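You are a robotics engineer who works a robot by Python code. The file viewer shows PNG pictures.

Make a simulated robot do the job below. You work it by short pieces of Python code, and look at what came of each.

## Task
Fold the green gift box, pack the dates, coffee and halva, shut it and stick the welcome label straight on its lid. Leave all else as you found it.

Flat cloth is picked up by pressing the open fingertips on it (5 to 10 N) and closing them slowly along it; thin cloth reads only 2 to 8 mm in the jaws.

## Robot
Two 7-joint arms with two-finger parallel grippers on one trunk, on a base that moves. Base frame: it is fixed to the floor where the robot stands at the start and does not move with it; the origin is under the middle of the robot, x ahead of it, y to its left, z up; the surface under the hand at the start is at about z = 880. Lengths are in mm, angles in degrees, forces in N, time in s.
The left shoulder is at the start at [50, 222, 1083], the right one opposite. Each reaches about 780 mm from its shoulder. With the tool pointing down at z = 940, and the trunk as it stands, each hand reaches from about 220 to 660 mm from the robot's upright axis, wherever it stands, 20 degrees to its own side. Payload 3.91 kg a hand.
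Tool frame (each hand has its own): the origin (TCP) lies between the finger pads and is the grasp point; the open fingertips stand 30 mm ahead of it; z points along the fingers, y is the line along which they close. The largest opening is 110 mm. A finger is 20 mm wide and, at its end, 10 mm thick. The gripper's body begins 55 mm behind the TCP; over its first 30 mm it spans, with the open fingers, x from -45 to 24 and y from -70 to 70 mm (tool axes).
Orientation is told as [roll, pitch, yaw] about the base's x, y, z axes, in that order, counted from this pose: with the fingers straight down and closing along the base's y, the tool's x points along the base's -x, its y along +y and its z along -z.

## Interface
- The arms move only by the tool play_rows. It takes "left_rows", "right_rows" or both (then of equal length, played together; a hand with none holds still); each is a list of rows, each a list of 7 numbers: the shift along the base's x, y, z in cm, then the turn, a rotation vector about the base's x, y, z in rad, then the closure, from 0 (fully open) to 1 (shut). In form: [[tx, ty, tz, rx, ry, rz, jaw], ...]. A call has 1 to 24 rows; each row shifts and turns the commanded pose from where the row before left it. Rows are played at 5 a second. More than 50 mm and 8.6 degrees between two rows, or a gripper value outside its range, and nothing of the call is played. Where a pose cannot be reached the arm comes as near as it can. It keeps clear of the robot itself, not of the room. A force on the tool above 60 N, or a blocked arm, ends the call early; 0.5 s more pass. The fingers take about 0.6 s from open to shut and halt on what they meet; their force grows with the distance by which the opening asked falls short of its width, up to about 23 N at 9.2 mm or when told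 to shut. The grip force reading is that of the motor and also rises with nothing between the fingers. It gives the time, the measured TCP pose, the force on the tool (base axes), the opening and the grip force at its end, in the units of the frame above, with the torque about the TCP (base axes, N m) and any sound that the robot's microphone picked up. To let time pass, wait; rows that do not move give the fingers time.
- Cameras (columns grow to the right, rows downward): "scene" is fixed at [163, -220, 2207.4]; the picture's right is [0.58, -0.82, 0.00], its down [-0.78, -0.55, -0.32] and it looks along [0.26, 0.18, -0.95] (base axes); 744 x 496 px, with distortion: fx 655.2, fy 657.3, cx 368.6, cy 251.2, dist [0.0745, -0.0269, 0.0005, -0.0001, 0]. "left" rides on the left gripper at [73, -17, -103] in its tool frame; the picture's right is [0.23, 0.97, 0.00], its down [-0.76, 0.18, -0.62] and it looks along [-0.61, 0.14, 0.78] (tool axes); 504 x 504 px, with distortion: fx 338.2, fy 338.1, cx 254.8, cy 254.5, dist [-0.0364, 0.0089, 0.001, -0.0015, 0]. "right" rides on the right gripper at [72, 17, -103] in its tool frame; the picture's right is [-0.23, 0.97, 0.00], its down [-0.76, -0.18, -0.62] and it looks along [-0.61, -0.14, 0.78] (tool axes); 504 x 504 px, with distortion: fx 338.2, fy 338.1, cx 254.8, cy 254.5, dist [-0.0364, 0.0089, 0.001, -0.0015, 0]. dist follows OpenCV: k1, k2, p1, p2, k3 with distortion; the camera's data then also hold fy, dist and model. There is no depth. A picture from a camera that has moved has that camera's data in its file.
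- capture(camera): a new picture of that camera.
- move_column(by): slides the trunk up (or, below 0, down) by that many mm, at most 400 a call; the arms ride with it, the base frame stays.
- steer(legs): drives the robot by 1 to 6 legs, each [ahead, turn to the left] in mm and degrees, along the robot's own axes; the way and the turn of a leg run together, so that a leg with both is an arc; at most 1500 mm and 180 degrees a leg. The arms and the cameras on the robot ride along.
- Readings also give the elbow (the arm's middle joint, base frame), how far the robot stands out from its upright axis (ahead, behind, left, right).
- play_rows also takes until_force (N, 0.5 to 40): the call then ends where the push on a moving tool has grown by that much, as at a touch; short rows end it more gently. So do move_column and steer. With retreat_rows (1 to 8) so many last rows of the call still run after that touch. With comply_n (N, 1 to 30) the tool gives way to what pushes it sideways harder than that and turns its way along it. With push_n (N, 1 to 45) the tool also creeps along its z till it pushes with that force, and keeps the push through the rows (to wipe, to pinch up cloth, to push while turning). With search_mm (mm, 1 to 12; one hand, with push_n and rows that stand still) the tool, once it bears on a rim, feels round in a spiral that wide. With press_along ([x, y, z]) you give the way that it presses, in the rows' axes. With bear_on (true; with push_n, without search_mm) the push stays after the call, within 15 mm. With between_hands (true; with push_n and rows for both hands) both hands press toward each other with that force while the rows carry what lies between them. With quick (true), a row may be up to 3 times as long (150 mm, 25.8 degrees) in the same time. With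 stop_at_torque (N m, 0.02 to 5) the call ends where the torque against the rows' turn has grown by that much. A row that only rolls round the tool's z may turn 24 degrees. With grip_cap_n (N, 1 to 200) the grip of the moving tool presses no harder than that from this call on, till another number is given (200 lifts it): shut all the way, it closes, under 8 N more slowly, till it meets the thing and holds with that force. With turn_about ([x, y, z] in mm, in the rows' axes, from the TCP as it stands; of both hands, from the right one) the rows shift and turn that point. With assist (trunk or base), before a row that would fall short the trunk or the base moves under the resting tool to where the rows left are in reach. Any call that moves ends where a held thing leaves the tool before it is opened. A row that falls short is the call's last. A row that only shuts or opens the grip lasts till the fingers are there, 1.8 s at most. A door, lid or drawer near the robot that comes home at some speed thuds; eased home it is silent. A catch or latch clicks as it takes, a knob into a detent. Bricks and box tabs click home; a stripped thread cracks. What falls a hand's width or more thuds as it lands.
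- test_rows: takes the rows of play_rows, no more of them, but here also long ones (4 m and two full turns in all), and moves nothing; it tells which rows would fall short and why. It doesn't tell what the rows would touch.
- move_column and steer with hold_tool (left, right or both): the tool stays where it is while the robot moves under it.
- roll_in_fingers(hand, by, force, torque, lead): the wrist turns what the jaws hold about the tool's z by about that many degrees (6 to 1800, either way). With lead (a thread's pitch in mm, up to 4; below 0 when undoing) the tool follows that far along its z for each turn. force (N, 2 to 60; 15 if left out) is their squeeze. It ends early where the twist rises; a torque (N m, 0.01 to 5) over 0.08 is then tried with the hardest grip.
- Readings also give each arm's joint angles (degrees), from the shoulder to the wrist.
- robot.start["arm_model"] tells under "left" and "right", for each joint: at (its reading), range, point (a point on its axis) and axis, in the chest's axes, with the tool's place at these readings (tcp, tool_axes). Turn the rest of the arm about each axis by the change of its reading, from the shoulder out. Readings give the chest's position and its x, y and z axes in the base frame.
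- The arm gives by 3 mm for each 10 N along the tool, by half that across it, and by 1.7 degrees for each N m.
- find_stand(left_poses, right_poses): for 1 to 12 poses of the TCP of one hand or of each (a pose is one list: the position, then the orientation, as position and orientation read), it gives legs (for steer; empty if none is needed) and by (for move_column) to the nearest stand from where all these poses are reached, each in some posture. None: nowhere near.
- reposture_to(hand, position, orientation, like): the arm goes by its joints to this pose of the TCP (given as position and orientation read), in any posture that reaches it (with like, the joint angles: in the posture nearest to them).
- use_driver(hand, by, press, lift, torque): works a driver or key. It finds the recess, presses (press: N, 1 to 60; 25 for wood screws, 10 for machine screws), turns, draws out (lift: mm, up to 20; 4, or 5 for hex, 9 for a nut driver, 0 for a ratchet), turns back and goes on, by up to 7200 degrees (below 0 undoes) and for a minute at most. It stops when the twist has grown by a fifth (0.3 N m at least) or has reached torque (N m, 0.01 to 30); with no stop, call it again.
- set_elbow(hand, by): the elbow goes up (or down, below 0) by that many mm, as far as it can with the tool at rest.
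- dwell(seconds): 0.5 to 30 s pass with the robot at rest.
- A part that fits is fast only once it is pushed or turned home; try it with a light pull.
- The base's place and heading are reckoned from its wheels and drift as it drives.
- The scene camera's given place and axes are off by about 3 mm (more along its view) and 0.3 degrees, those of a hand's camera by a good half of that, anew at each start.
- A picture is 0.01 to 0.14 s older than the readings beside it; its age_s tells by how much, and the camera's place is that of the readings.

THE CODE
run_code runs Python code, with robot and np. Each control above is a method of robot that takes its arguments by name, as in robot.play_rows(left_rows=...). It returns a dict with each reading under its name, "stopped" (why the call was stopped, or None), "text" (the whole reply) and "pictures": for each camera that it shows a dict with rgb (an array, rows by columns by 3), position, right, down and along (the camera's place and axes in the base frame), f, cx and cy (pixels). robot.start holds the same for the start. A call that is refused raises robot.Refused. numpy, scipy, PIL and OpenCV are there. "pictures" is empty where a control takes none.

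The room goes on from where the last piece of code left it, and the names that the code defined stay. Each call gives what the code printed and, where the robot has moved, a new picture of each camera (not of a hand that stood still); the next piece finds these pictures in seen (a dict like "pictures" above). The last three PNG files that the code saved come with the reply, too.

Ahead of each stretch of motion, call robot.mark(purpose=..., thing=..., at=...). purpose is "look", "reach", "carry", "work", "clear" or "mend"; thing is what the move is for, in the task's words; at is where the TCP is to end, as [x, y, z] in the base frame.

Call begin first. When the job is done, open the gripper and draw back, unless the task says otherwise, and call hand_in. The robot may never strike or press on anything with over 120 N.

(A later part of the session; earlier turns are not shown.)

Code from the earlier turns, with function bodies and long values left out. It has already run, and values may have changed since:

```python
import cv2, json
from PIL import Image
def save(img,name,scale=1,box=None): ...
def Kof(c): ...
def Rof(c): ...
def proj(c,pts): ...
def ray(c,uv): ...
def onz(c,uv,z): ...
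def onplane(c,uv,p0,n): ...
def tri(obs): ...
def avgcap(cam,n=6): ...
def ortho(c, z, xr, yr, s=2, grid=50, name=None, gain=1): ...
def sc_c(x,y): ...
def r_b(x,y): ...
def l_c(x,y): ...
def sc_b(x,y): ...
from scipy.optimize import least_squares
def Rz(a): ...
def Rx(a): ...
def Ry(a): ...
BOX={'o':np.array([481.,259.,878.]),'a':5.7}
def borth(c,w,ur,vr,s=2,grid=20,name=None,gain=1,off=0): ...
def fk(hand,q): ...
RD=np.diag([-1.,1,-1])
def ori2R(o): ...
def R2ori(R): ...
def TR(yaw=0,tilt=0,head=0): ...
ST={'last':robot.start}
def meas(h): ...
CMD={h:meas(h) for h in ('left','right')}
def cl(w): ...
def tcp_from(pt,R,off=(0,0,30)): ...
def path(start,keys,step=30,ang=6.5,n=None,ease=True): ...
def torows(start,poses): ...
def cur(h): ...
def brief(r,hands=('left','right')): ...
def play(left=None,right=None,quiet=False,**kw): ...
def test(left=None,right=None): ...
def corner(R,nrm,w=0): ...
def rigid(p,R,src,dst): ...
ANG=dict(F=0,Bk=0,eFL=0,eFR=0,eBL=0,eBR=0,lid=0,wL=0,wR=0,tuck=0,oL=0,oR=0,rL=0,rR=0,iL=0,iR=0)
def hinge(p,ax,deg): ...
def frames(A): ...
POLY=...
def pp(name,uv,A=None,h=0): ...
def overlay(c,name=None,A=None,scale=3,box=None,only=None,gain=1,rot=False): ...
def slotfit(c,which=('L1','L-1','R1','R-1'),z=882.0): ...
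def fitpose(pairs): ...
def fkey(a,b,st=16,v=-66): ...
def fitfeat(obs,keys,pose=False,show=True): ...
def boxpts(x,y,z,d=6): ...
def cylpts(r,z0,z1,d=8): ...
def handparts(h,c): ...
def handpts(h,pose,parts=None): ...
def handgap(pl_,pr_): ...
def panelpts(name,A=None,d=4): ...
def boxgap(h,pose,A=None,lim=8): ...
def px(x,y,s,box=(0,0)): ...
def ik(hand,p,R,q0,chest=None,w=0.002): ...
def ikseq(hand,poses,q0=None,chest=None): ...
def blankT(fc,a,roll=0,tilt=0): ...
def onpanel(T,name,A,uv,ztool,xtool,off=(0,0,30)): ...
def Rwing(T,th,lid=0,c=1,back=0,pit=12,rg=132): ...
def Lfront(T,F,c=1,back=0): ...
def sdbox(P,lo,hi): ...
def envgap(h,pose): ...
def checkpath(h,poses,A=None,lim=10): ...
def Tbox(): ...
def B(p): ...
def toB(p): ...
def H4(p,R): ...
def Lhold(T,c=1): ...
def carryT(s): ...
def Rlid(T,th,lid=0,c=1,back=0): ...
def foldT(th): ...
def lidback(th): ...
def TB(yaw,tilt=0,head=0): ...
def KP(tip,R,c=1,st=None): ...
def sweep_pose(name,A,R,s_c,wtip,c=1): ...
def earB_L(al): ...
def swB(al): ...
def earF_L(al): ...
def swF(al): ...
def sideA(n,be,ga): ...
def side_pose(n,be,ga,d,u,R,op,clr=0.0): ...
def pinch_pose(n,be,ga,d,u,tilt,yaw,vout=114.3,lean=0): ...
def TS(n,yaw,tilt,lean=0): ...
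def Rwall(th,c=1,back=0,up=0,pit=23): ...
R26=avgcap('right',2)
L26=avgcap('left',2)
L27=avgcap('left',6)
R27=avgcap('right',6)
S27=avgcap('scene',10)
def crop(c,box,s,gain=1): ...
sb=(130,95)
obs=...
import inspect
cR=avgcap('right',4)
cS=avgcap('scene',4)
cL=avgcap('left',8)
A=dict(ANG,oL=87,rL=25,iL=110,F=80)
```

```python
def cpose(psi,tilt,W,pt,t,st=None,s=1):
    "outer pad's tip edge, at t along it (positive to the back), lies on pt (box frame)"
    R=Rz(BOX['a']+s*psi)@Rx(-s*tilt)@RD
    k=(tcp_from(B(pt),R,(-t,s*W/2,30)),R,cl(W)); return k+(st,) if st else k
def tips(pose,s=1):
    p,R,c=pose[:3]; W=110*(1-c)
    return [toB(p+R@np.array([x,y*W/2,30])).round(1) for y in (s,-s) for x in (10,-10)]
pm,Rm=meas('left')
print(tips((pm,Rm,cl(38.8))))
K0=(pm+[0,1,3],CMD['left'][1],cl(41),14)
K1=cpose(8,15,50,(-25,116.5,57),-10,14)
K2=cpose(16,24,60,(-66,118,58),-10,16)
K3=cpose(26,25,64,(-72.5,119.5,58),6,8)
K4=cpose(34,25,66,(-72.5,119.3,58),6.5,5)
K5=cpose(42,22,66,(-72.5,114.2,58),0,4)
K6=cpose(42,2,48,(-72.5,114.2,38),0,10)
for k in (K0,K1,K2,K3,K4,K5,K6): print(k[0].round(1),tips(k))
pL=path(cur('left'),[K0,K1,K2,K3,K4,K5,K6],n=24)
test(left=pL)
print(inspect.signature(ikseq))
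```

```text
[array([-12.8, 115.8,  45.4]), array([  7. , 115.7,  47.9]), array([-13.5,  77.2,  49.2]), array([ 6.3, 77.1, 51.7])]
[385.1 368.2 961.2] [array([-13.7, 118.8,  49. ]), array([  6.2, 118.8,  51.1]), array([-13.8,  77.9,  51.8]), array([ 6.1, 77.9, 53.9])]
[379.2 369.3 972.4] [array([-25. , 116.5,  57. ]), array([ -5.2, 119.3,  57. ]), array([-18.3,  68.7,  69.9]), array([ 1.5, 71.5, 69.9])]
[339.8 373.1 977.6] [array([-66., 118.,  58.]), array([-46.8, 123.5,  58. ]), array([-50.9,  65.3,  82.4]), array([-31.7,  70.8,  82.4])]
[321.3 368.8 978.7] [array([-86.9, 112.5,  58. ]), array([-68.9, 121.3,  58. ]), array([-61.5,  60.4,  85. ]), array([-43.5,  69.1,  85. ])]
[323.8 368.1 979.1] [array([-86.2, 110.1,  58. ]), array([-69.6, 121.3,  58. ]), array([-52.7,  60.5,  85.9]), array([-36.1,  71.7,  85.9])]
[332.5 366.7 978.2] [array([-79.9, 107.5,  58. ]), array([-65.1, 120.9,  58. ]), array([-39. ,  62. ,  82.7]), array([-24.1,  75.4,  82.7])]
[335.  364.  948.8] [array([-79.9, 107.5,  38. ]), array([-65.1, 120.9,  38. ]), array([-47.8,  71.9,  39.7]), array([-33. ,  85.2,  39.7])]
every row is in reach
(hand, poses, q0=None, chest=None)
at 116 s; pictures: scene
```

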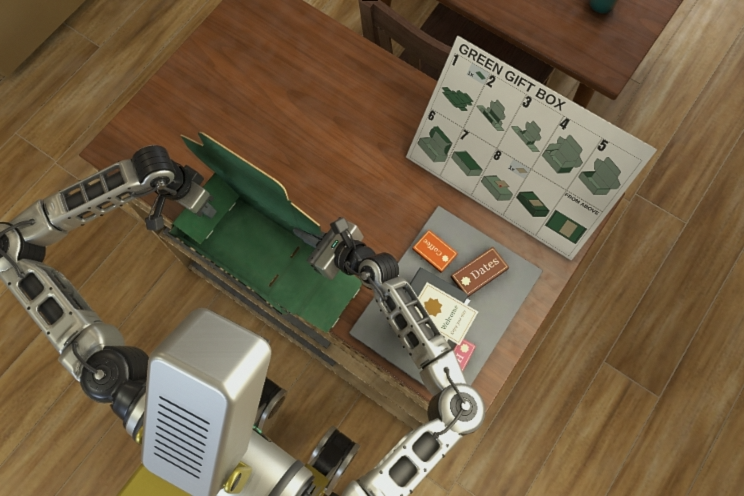

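```python
robot.mark(purpose='mend',thing='green gift box: left inner wall',at=[float(x) for x in K2[0]])
r=play(left=path(cur('left'),[K0,K1,K2]))
```

```text
t 119.2 stopped: None
  left tcp [337.9 374.7 978.4] ori [-23.9, 0.0, 16.8] tipB [-50.7  96.1  71. ] F [1.3, 0.9, -1.2] T [0.06, -0.03, -0.02] w 59.7 g 0.5 err [-1.9  1.6  0.8]
     q [100.5, 94.8, -86.2, 113.2, -65.9, 89.0, -142.2] elb [47.8, 521.3, 1081.2]
  >> left joints allow a turn about the tool's z of: [30.0, -310.0]
  chest [-0.4, 0.2, 1081.0]
at 119 s; pictures: scene, left
```

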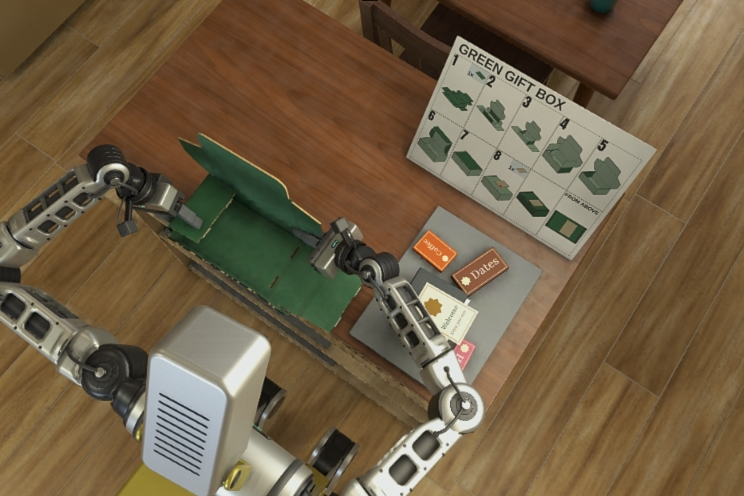

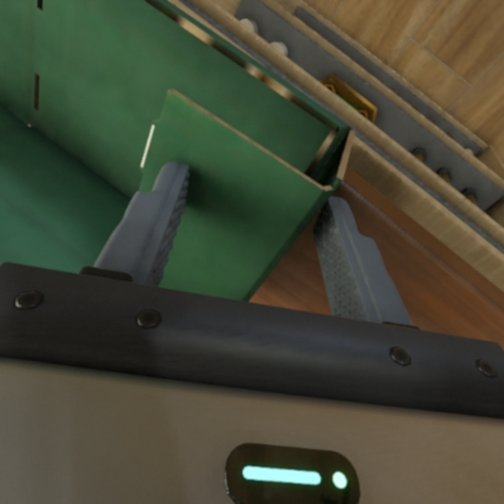

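```python
cL=avgcap('left',8)
Image.fromarray(crop(cL,(270,100,380,230),8,1.6)).save('a.png')
A=dict(ANG,oL=85,rL=25,iL=70,F=80)
overlay(cL,'b.png',A,scale=3,box=(0,0,400,320),only=['F','eFL','oL','rL','iL','base','slot'],gain=1.4)
```

```text
at 119 s; pictures: a.png, b.png
```

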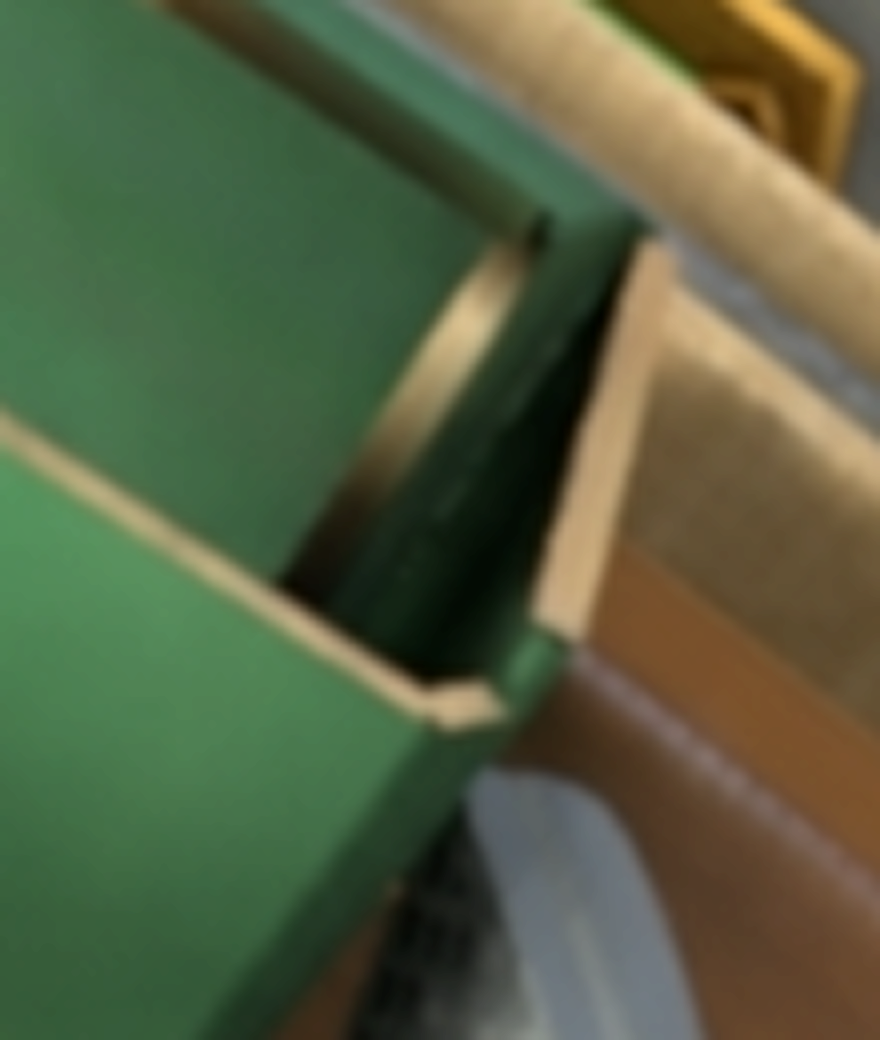

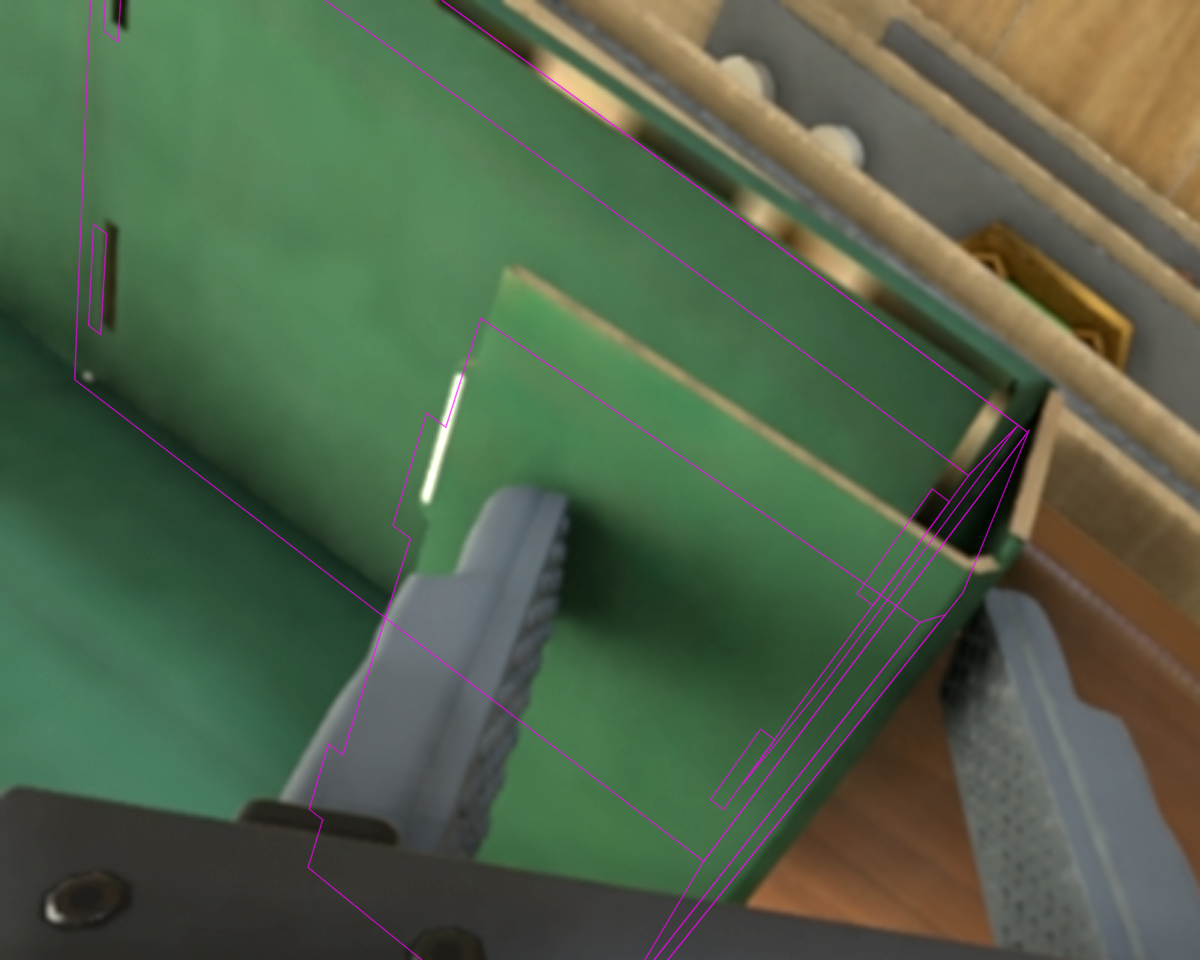

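```python
z8=lambda x,y: px(x,y,8,(270,100,380,230)); z3=lambda x,y: px(x,y,3,(0,0,400,320))
ANG.update(oL=85,rL=25,iL=70,F=80)
obs=[(cL,'base',(23,-106.5),z3(111,224),1.25),(cL,'base',(52,-106.5),z3(110,331),1.25),(cL,'base',(-23,-106.5),z3(121,29),1.25),
(cL,'oL',(-72.5,186),z8(557,630),0),(cL,'oL',(-72.5,113.5),z8(655,245),0),(cL,'iL',(-68.5,192.5),z8(440,703),0),
(cL,'iL',(-65.5,263),z3(513,269),0),(cL,'iL',(-48,266.5),z3(460,375),0),(cL,'iL',(-27,266.5),z3(426,502),0),(cL,'F',(-143.5,110.5),z8(540,228),0)]
x=fitfeat(obs,['oL','rL','iL','F'],pose=True)
ANG.update(dict(zip(['oL','rL','iL','F'],x[:4]))); BOX['o'][:2]=x[4:6]; BOX['a']=x[6]
overlay(cL,'b.png',None,scale=3,box=(0,0,400,320),only=['F','eFL','oL','rL','iL','base','slot'],gain=1.4)
overlay(cL,'a.png',None,scale=8,box=(270,100,380,230),only=['F','eFL','oL','rL','iL'],gain=1.6)
print(tips((*meas('left'),cl(59.7))))
print(pp('F',(-132,110.5),None,-1.25),pp('oL',(-72.5,170),None,-1.25))
```

```text
{'oL': np.float64(83.5), 'rL': np.float64(26.2), 'iL': np.float64(71.2), 'F': np.float64(78.5), 'x': np.float64(387.9), 'y': np.float64(270.0), 'a': np.float64(3.2)} res [-2.1  1.7 -2.6  0.8 -3.6  0.5  0.   0.4  1.5 -2.8  0.1  1.7 -0.   0.4 -0.5 -0.2 -0.3 -2.   2.   1.4]
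[array([-57.4, 119.7,  58.9]), array([-38. , 124.4,  58.9]), array([-44.6,  66.7,  83.1]), array([-25.1,  71.4,  83.1])]
[-85.2 110.5  60. ] [-72.5 120.4  58.3]
at 119 s; pictures: b.png, a.png
```

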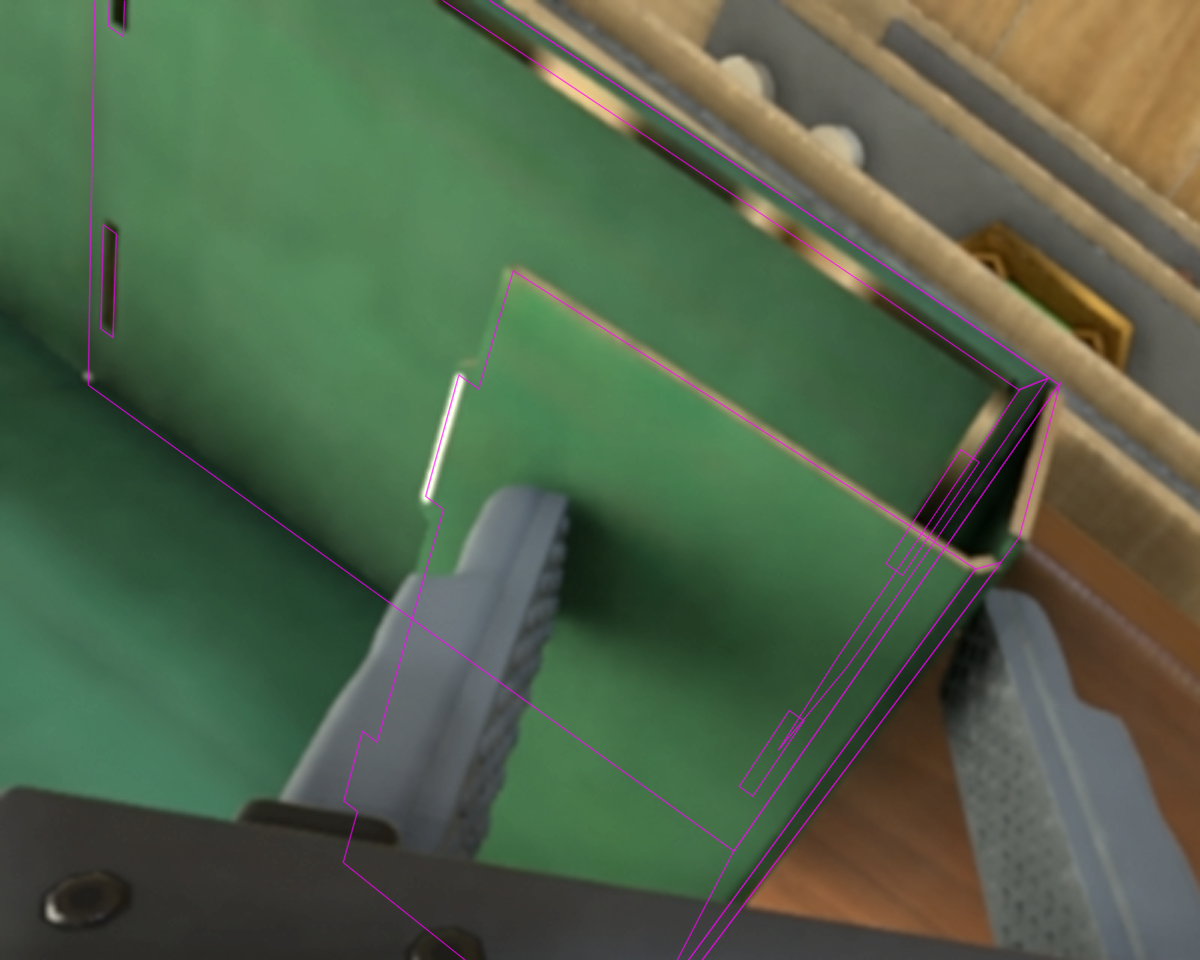

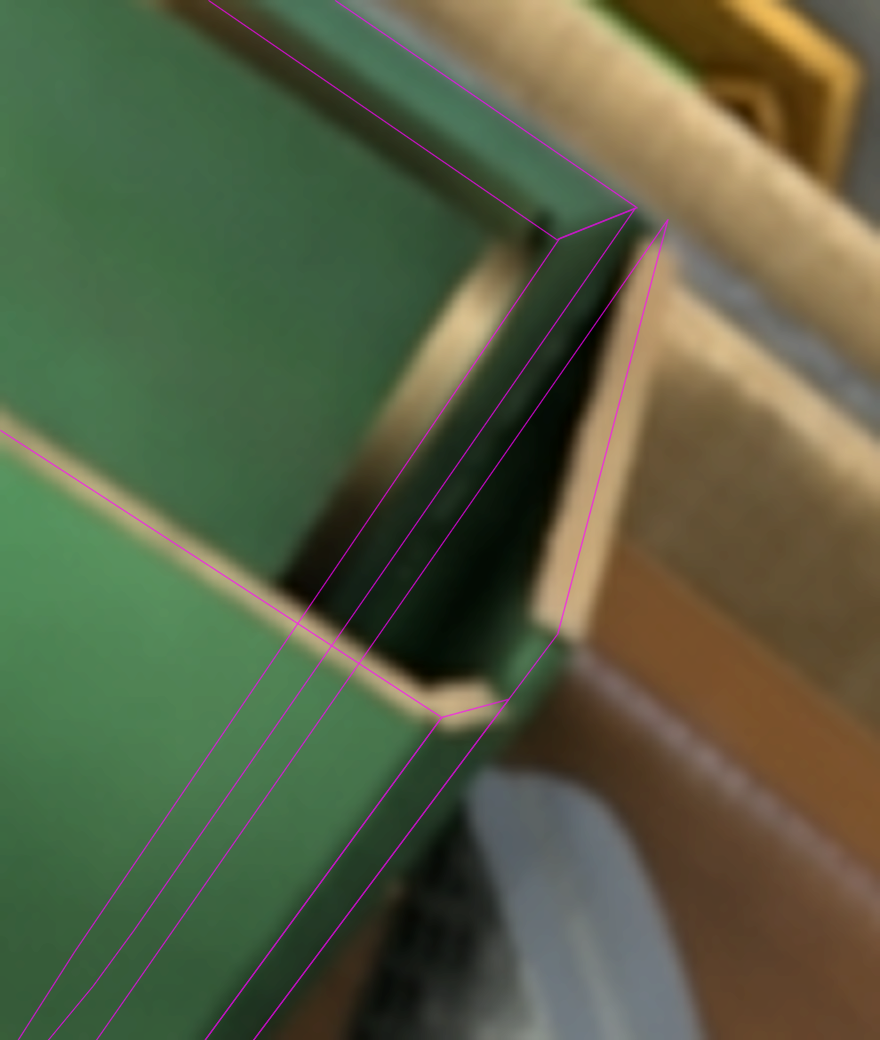

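```python
K2b=cpose(16,27,64,(-72.5,119.5,56),-6,8)
K3=cpose(25,28,66,(-72.5,119.7,54),6.5,8)
print(tips(K2b),tips(K3))
robot.mark(purpose='mend',thing='green gift box: front wall',at=[float(x) for x in K3[0]])
r=play(left=path(cur('left'),[K2b,K3]))
cL=avgcap('left',6)
overlay(cL,'b.png',None,scale=3,box=(0,0,440,340),only=['F','eFL','oL','rL','iL','base','slot'],gain=1.4)
Image.fromarray(crop(cL,(270,140,390,280),7,1.6)).save('a.png')
```

```text
[array([-76.3, 118.4,  56. ]), array([-57.1, 123.9,  56. ]), array([-60.6,  63.6,  85.1]), array([-41.4,  69.1,  85.1])] [array([-87.5, 112.7,  54. ]), array([-69.3, 121.2,  54. ]), array([-62.8,  59.9,  85. ]), array([-44.7,  68.4,  85. ])]
t 120.9 stopped: None
  left tcp [309.4 370.7 975.9] ori [-28.1, -0.1, 28.0] tipB [-66.8  92.1  69.4] F [0.0, 0.5, 0.3] T [0.02, -0.02, 0.02] w 65.4 g 0.3 err [-0.9  1.6 -0.1]
     q [100.3, 104.5, -84.7, 121.5, -64.7, 83.9, -132.9] elb [-3.0, 516.1, 1069.6]
  >> left joints allow a turn about the tool's z of: [40.0, -310.0]
  chest [-0.1, -0.4, 1078.5]
at 121 s; pictures: scene, left, b.png, a.png
```

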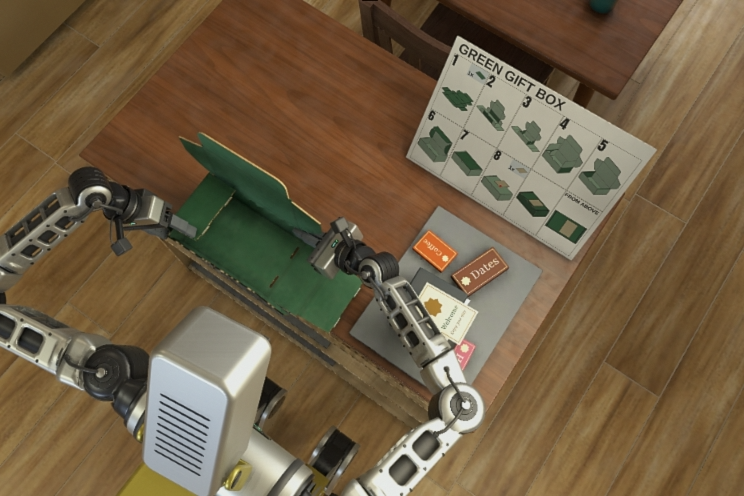

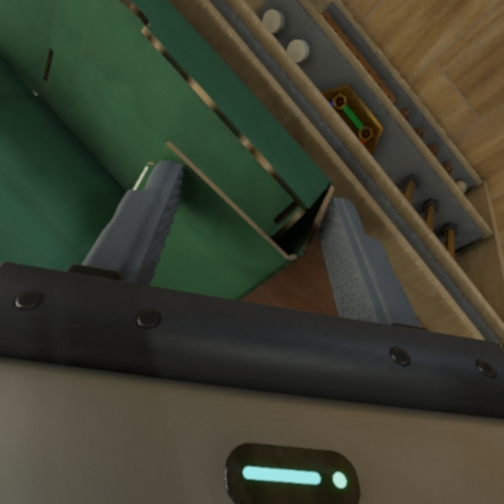

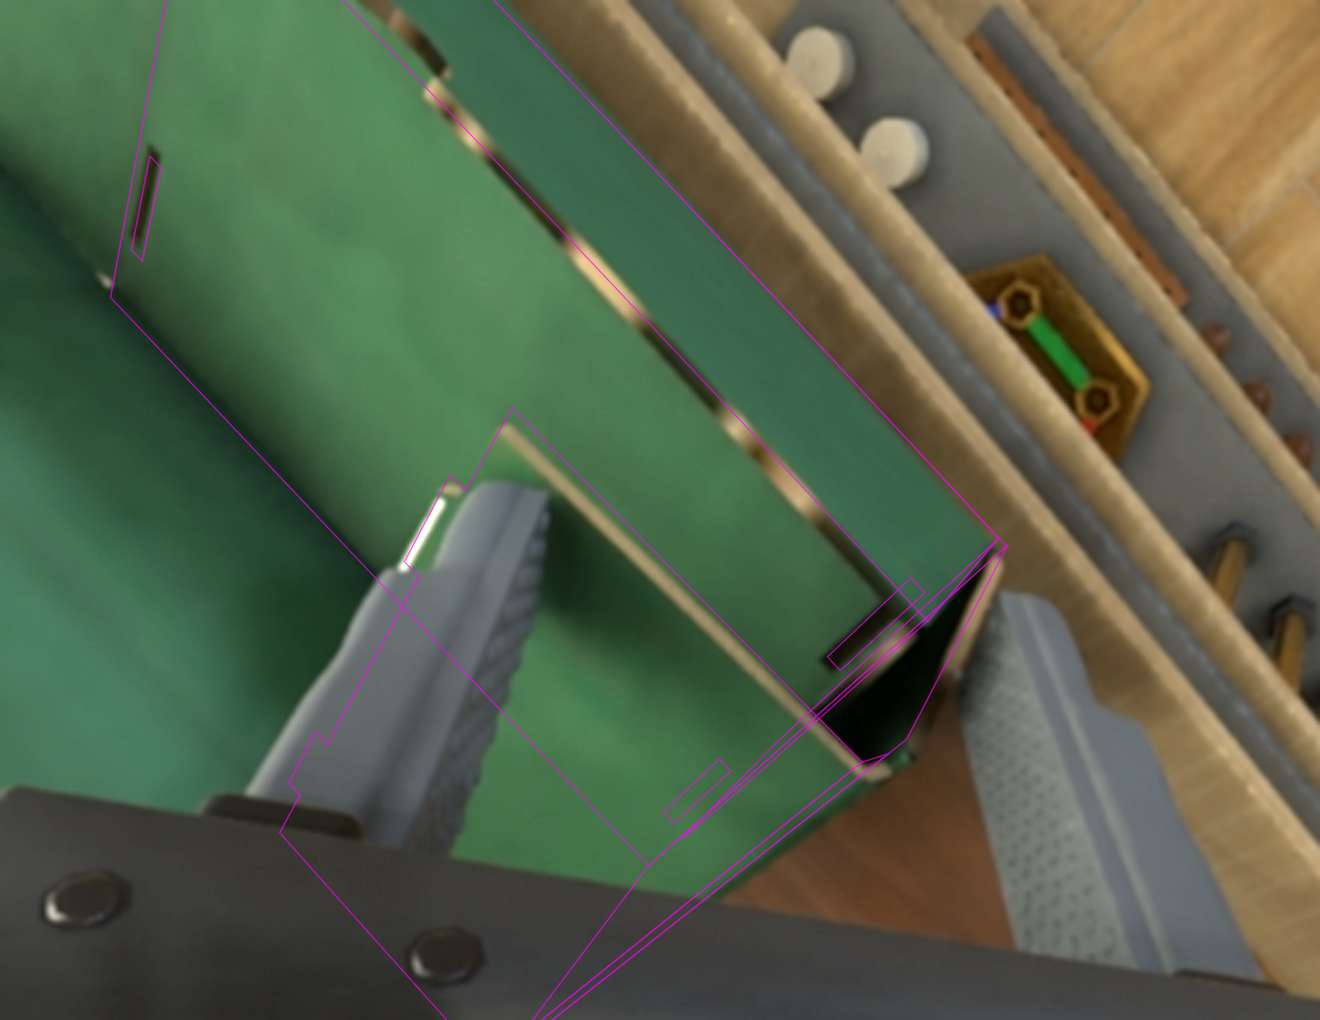

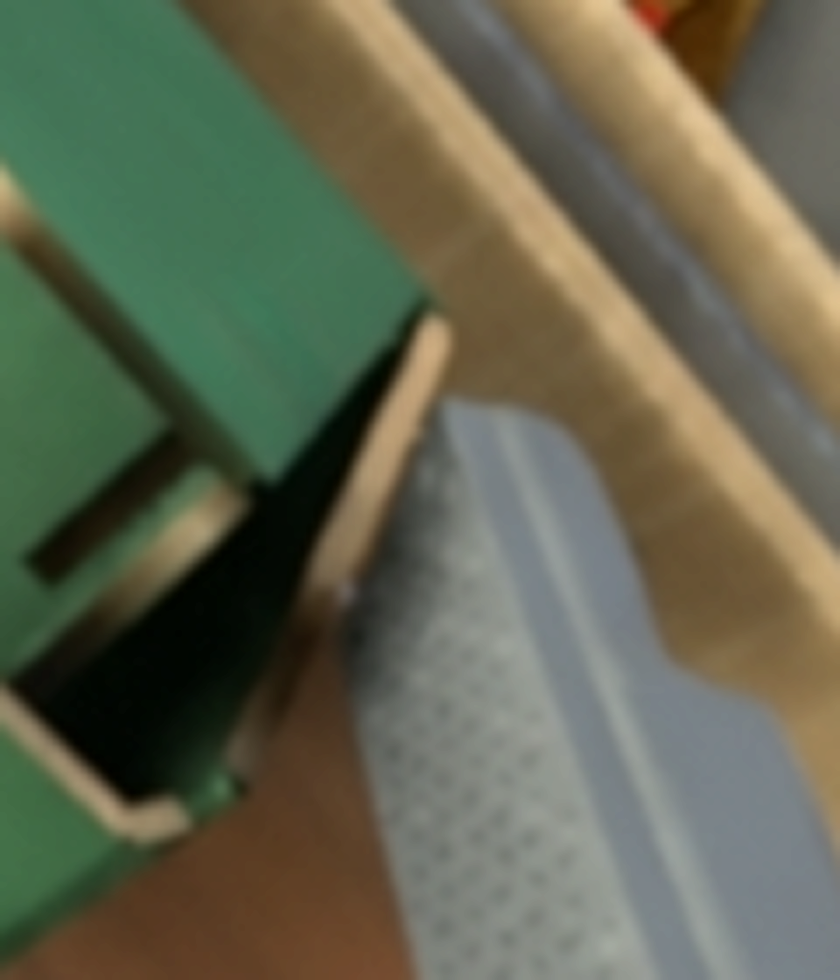

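```python
z7=lambda x,y: px(x,y,7,(270,140,390,280)); z3=lambda x,y: px(x,y,3,(0,0,440,340))
obs=[(cL,'base',(23,-106.5),z3(156,150),1.25),(cL,'base',(52,-106.5),z3(137,247),1.25),(cL,'base',(-23,106.5),z7(40,570),1.25),
(cL,'oL',(-72.5,186),z7(237,768),0),(cL,'oL',(-72.5,113.5),z7(437,322),0),(cL,'iL',(-68.5,192.5),z7(130,822),0),
(cL,'iL',(-65.5,263),z3(506,428),0),(cL,'iL',(-48,266.5),z3(443,495),0),(cL,'iL',(-27,266.5),z3(402,570),0),(cL,'F',(-143.5,110.5),z7(258,485),0),(cL,'F',(-143.5,-110.5),z3(432,88),0)]
x=fitfeat(obs,['oL','rL','iL','F'],pose=True)
ANG.update(dict(zip(['oL','rL','iL','F'],x[:4]))); BOX['o'][:2]=x[4:6]; BOX['a']=x[6]
im=overlay(cL,None,None,scale=7,box=(270,140,390,280),only=['F','eFL','oL','rL','iL'],gain=1.6)
T=tips((*meas('left'),cl(65.4))); print(T)
def dot(im,c,P,s,box,col=(255,255,0)):
    uv=(proj(c,np.atleast_2d(P))-[box[0],box[1]]+0.5)*s-0.5
    for q in uv: cv2.circle(im,(int(q[0]),int(q[1])),5,col,-1)
im=np.ascontiguousarray(im)
dot(im,cL,B(np.array(T[:2])),7,(270,140)); dot(im,cL,B(pp('F',(-126,111.75),None,-1.25)),7,(270,140),(0,255,255)); dot(im,cL,B(pp('oL',(-72.5,166),None,-1.25)),7,(270,140),(255,0,0))
Image.fromarray(im).save('a.png')
print(pp('F',(-126,111.75),None,-1.25),pp('oL',(-72.5,166),None,-1.25))
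```

```text
{'oL': np.float64(82.2), 'rL': np.float64(25.3), 'iL': np.float64(71.2), 'F': np.float64(78.7), 'x': np.float64(387.8), 'y': np.float64(269.3), 'a': np.float64(2.5)} res [    -2.4      1.2     -2.5      0.1      0.       1.      -0.7      1.3      1.9     -2.3      0.1      1.6      0.6     -1.3      0.4     -1.9     -1.6
      1.7      0.5      0.6 -10143.7 -10029. ]
[array([-89.3, 113.7,  54. ]), array([-71.2, 122.3,  54.1]), array([-64.4,  61.6,  84.8]), array([-46.4,  70.3,  84.9])]
[-83.8 111.8  54.2] [-72.5 121.1  54.1]
at 121 s; pictures: a.png
```

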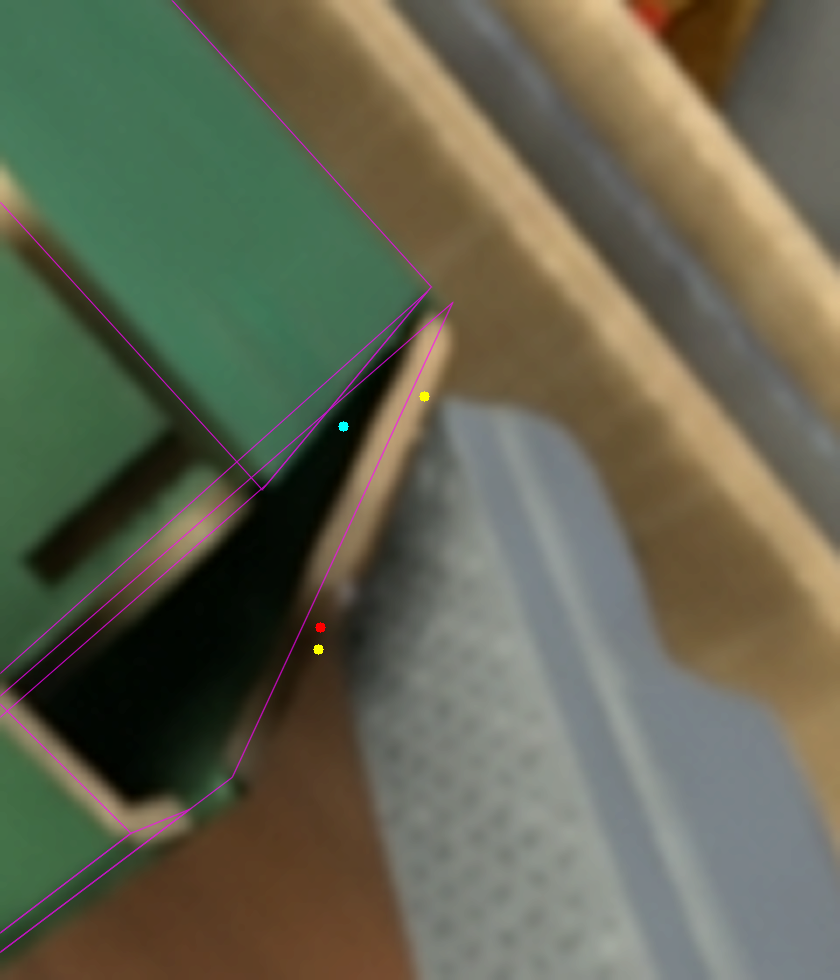

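```python
K4=cpose(36,28,66,(-72.5,117.3,54),5.2,4)
K5=cpose(44,27,66,(-72.5,111.8,54),-0.8,3.5)
print(tips(K4),tips(K5))
robot.mark(purpose='work',thing='green gift box: front wall',at=[float(x) for x in K5[0]])
r=play(left=path(cur('left'),[K4,K5],ang=4))
cL=avgcap('left',6)
overlay(cL,'b.png',dict(ANG,F=88,oL=90,rL=40,iL=60),scale=3,box=(0,0,440,340),only=['F','eFL','oL','rL','iL','base','slot'],gain=1.4)
Image.fromarray(crop(cL,(270,160,390,300),7,1.6)).save('a.png')
```

```text
[array([-84.8, 108.4,  54. ]), array([-68.6, 120.1,  54. ]), array([-50.5,  61.2,  85. ]), array([-34.4,  73. ,  85. ])] [array([-79.1, 105.4,  54. ]), array([-64.7, 119.3,  54. ]), array([-38.3,  63.1,  84. ]), array([-23.9,  77. ,  84. ])]
t 122.6 stopped: None
  left tcp [320.  369.2 976. ] ori [-26.6, -0.1, 46.3] tipB [-54.1  93.1  69.2] F [-1.0, 1.2, 2.0] T [0.05, 0.01, -0.03] w 65.6 g 0.1 err [-2.5  1.7  0.3]
     q [102.5, 104.7, -86.0, 126.2, -73.3, 79.8, -111.0] elb [-5.0, 514.7, 1068.9]
  >> left joints allow a turn about the tool's z of: [60.0, -280.0]
  chest [-0.2, -0.4, 1079.6]
at 123 s; pictures: scene, left, b.png, a.png
```

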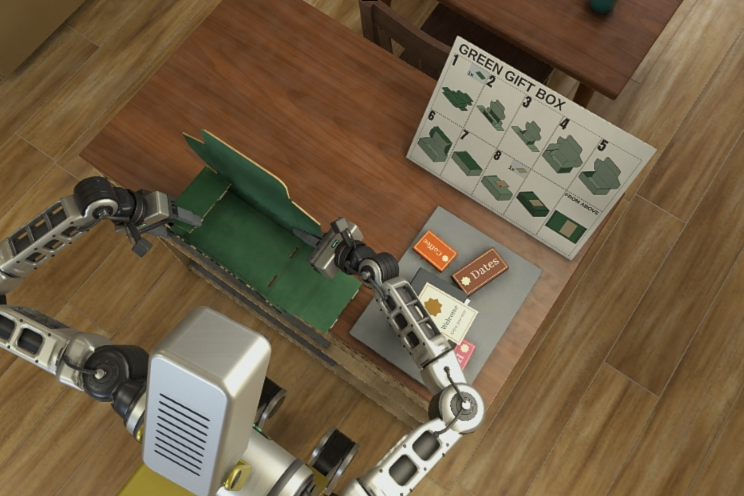

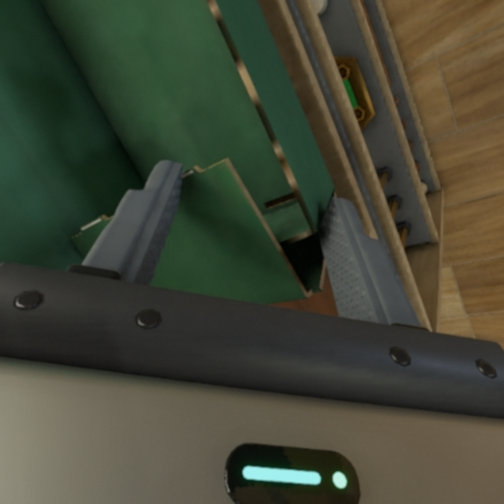

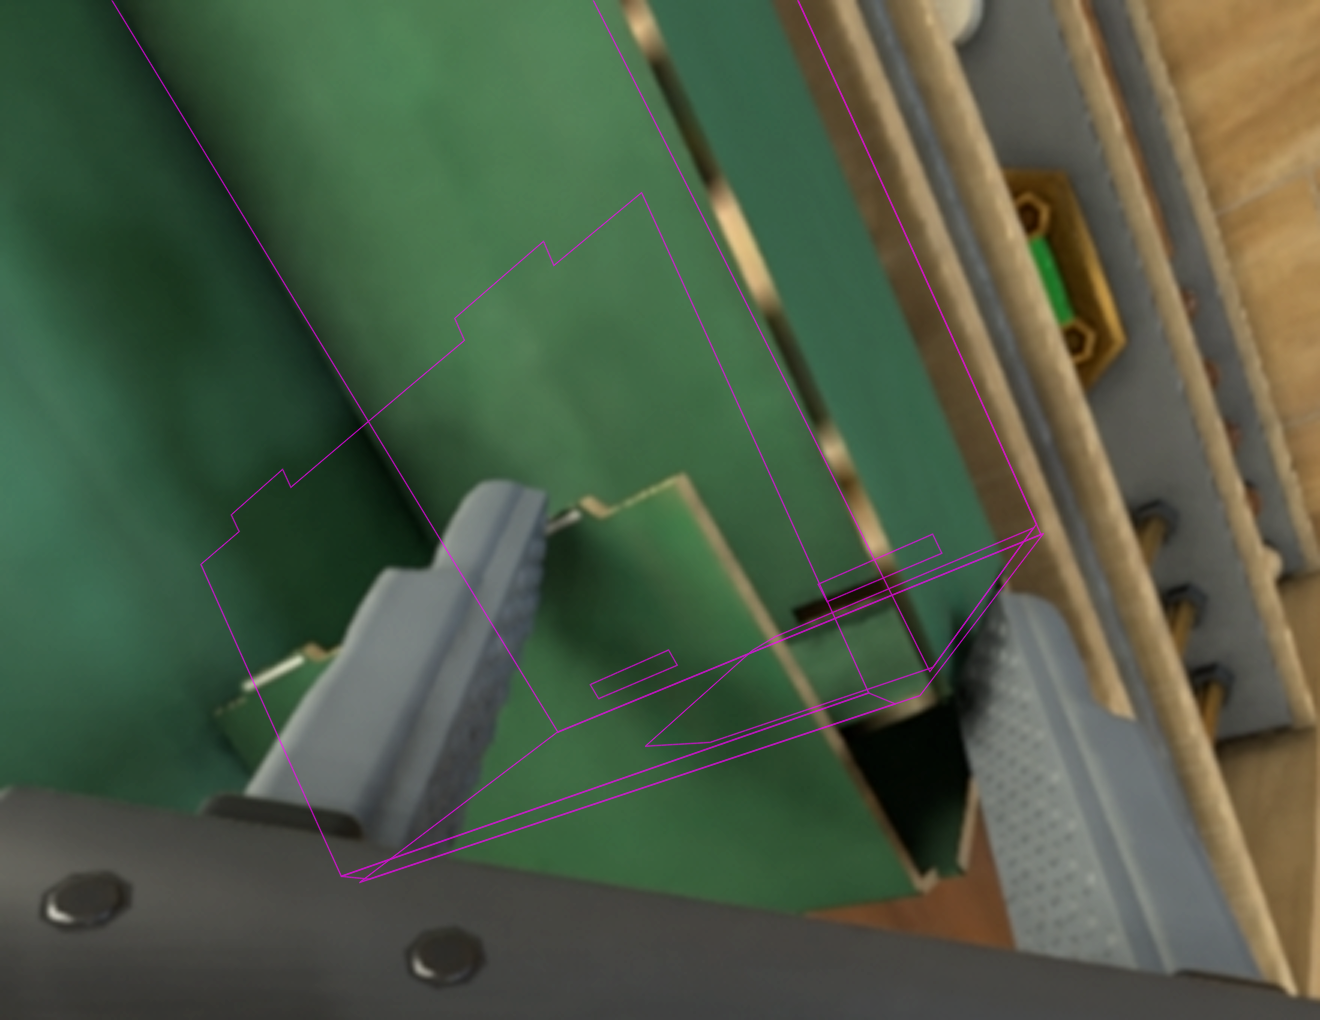

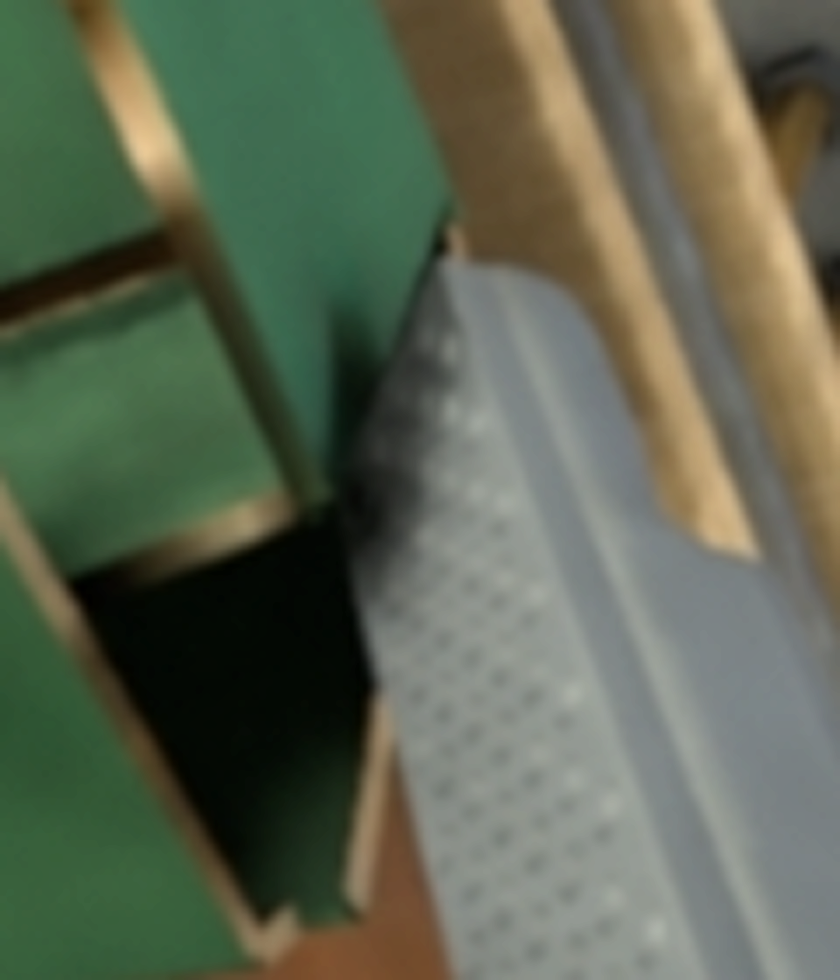

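```python
z7=lambda x,y: px(x,y,7,(270,160,390,300)); z3=lambda x,y: px(x,y,3,(0,0,440,340))
ANG.update(oL=70,rL=25,iL=70,F=82)
obs=[(cL,'base',(-23,106.5),z3(797,617),1.25),
(cL,'oL',(-72.5,186),z7(355,905),0),(cL,'oL',(-72.5,113.5),z7(452,232),0),(cL,'iL',(-68.5,192.5),z7(260,952),0),
(cL,'iL',(-65.5,263),z3(682,478),0),(cL,'iL',(-48,266.5),z3(584,508),0),(cL,'iL',(48,266.5),z3(245,686),0),(cL,'iL',(27,266.5),z3(305,657),0),(cL,'F',(-143.5,110.5),z7(315,505),0)]
def linefit(obs,lines,keys,show=True):
    "lines: (cam,panel,uv0,uv1,pixel,h): pixel lies on that edge"
    o0=BOX['o'].copy(); a0=BOX['a']
    def res(x):
        A=dict(ANG); A.update(dict(zip(keys,x))); BOX['o'][:2]=x[len(keys):len(keys)+2]; BOX['a']=x[-1]
        out=[proj(c,B(pp(n,uv,A,h)))[0]-np.array(q) for c,n,uv,q,h in obs]
        for c,n,a,b,q,h in lines:
            P0,P1=B(pp(n,a,A,h)).ravel(),B(pp(n,b,A,h)).ravel(); o=np.array(c['position']); nn=np.cross(P0-o,P1-o); nn/=np.linalg.norm(nn)
            d=np.ravel(ray(c,*q)) if RAY2 else np.ravel(ray(c,q)); d=d/np.linalg.norm(d); out.append([c['f']*float(nn@d)])
        return np.concatenate(out)
    s=least_squares(res,[ANG[k] for k in keys]+list(o0[:2])+[a0]); BOX['o'][:]=o0; BOX['a']=a0
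    if show: print({k:round(float(v),1) for k,v in zip(list(keys)+['x','y','a'],s.x)},'res',s.fun.round(1))
    return s.x
def setfit(keys,x):
    ANG.update({k:float(v) for k,v in zip(keys,x)}); BOX['o'][:2]=x[len(keys):len(keys)+2]; BOX['a']=float(x[-1])
```

```text
at 123 s; pictures: none, as the robot has not moved
```

```python
RAY2=False
lines=[(cL,'F',(-143.5,110.5),(-143.5,-110.5),z3(632,3),0),(cL,'F',(-72,110.5),(-72,-110.5),z3(775,3),-1.25),(cL,'base',(72,110),(72,-110),z3(165,85),1.25),(cL,'base',(72,110),(72,-110),z3(420,530),1.25)]
keys=['oL','rL','iL','F']
x=linefit(obs,lines,keys); setfit(keys,x)
im=np.ascontiguousarray(overlay(cL,None,None,scale=3,box=(0,0,440,340),only=['F','eFL','oL','rL','iL','base','slot'],gain=1.4))
T=tips((*meas('left'),cl(65.6))); print(T)
dot(im,cL,B(np.array(T)),3,(0,0)); Image.fromarray(im).save('a.png')
print(pp('F',(-126,111.75),None,-1.25),pp('oL',(-72.5,168),None,-1.25),pp('oL',(-72.5,186),None,-1.25)); print(pp('iL',POLY['iL']).round(1))
cS=avgcap('scene',4); overlay(cS,'b.png',None,scale=5,box=(130,110,380,340))
cR=avgcap('right',4); overlay(cR,'c.png',None,scale=2)
brief(ST['last'],('right',))
```

```text
{'oL': 68.7, 'rL': 20.9, 'iL': 87.5, 'F': 80.9, 'x': 392.2, 'y': 270.8, 'a': 0.3} res [-1.  -0.2 -0.1  1.5  2.1 -2.7  1.4  4.3 -0.1  0.4 -2.2 -1.5  1.  -1.1 -0.9 -1.4  0.5  0.2  0.4 -0.5  2.7  2.3]
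[array([-90. , 102.6,  54.5]), array([-76.1, 117. ,  54.5]), array([-47.8,  61.8,  83.8]), array([-33.9,  76.2,  83.9])]
[-81.8 111.8  54.6] [-72.5 133.9  52.6] [-72.5 140.5  69.3]
[[-68.5 139.4  76.3]
 [-65.5  69.   79.9]
 [-48.   69.   79.9]
 [-48.   65.5  80.1]
 [-27.   65.5  80.1]
 [-27.   69.   79.9]
 [ 27.   69.   79.9]
 [ 27.   65.5  80.1]
 [ 48.   65.5  80.1]
 [ 48.   69.   79.9]
 [ 65.5  69.   79.9]
 [ 68.5 139.4  76.3]]
t 122.6 stopped: None
  right tcp [464.2 147.4 949.5] ori [-0.6, 67.0, -90.4] tipB [ 71.5 -96.2  57.8] F [-0.4, -1.7, 5.5] T [-0.07, 0.17, 0.0] w 2.7 g 23.0 err [1.6 1.5 1.8]
     q [77.3, 16.1, -83.0, 84.2, -62.0, 33.7, -44.6] elb [335.0, -286.5, 1020.0]
  >> left joints allow a turn about the tool's z of: [60.0, -280.0]
  chest [-0.2, -0.4, 1079.6]
at 123 s; pictures: a.png, b.png, c.png
```

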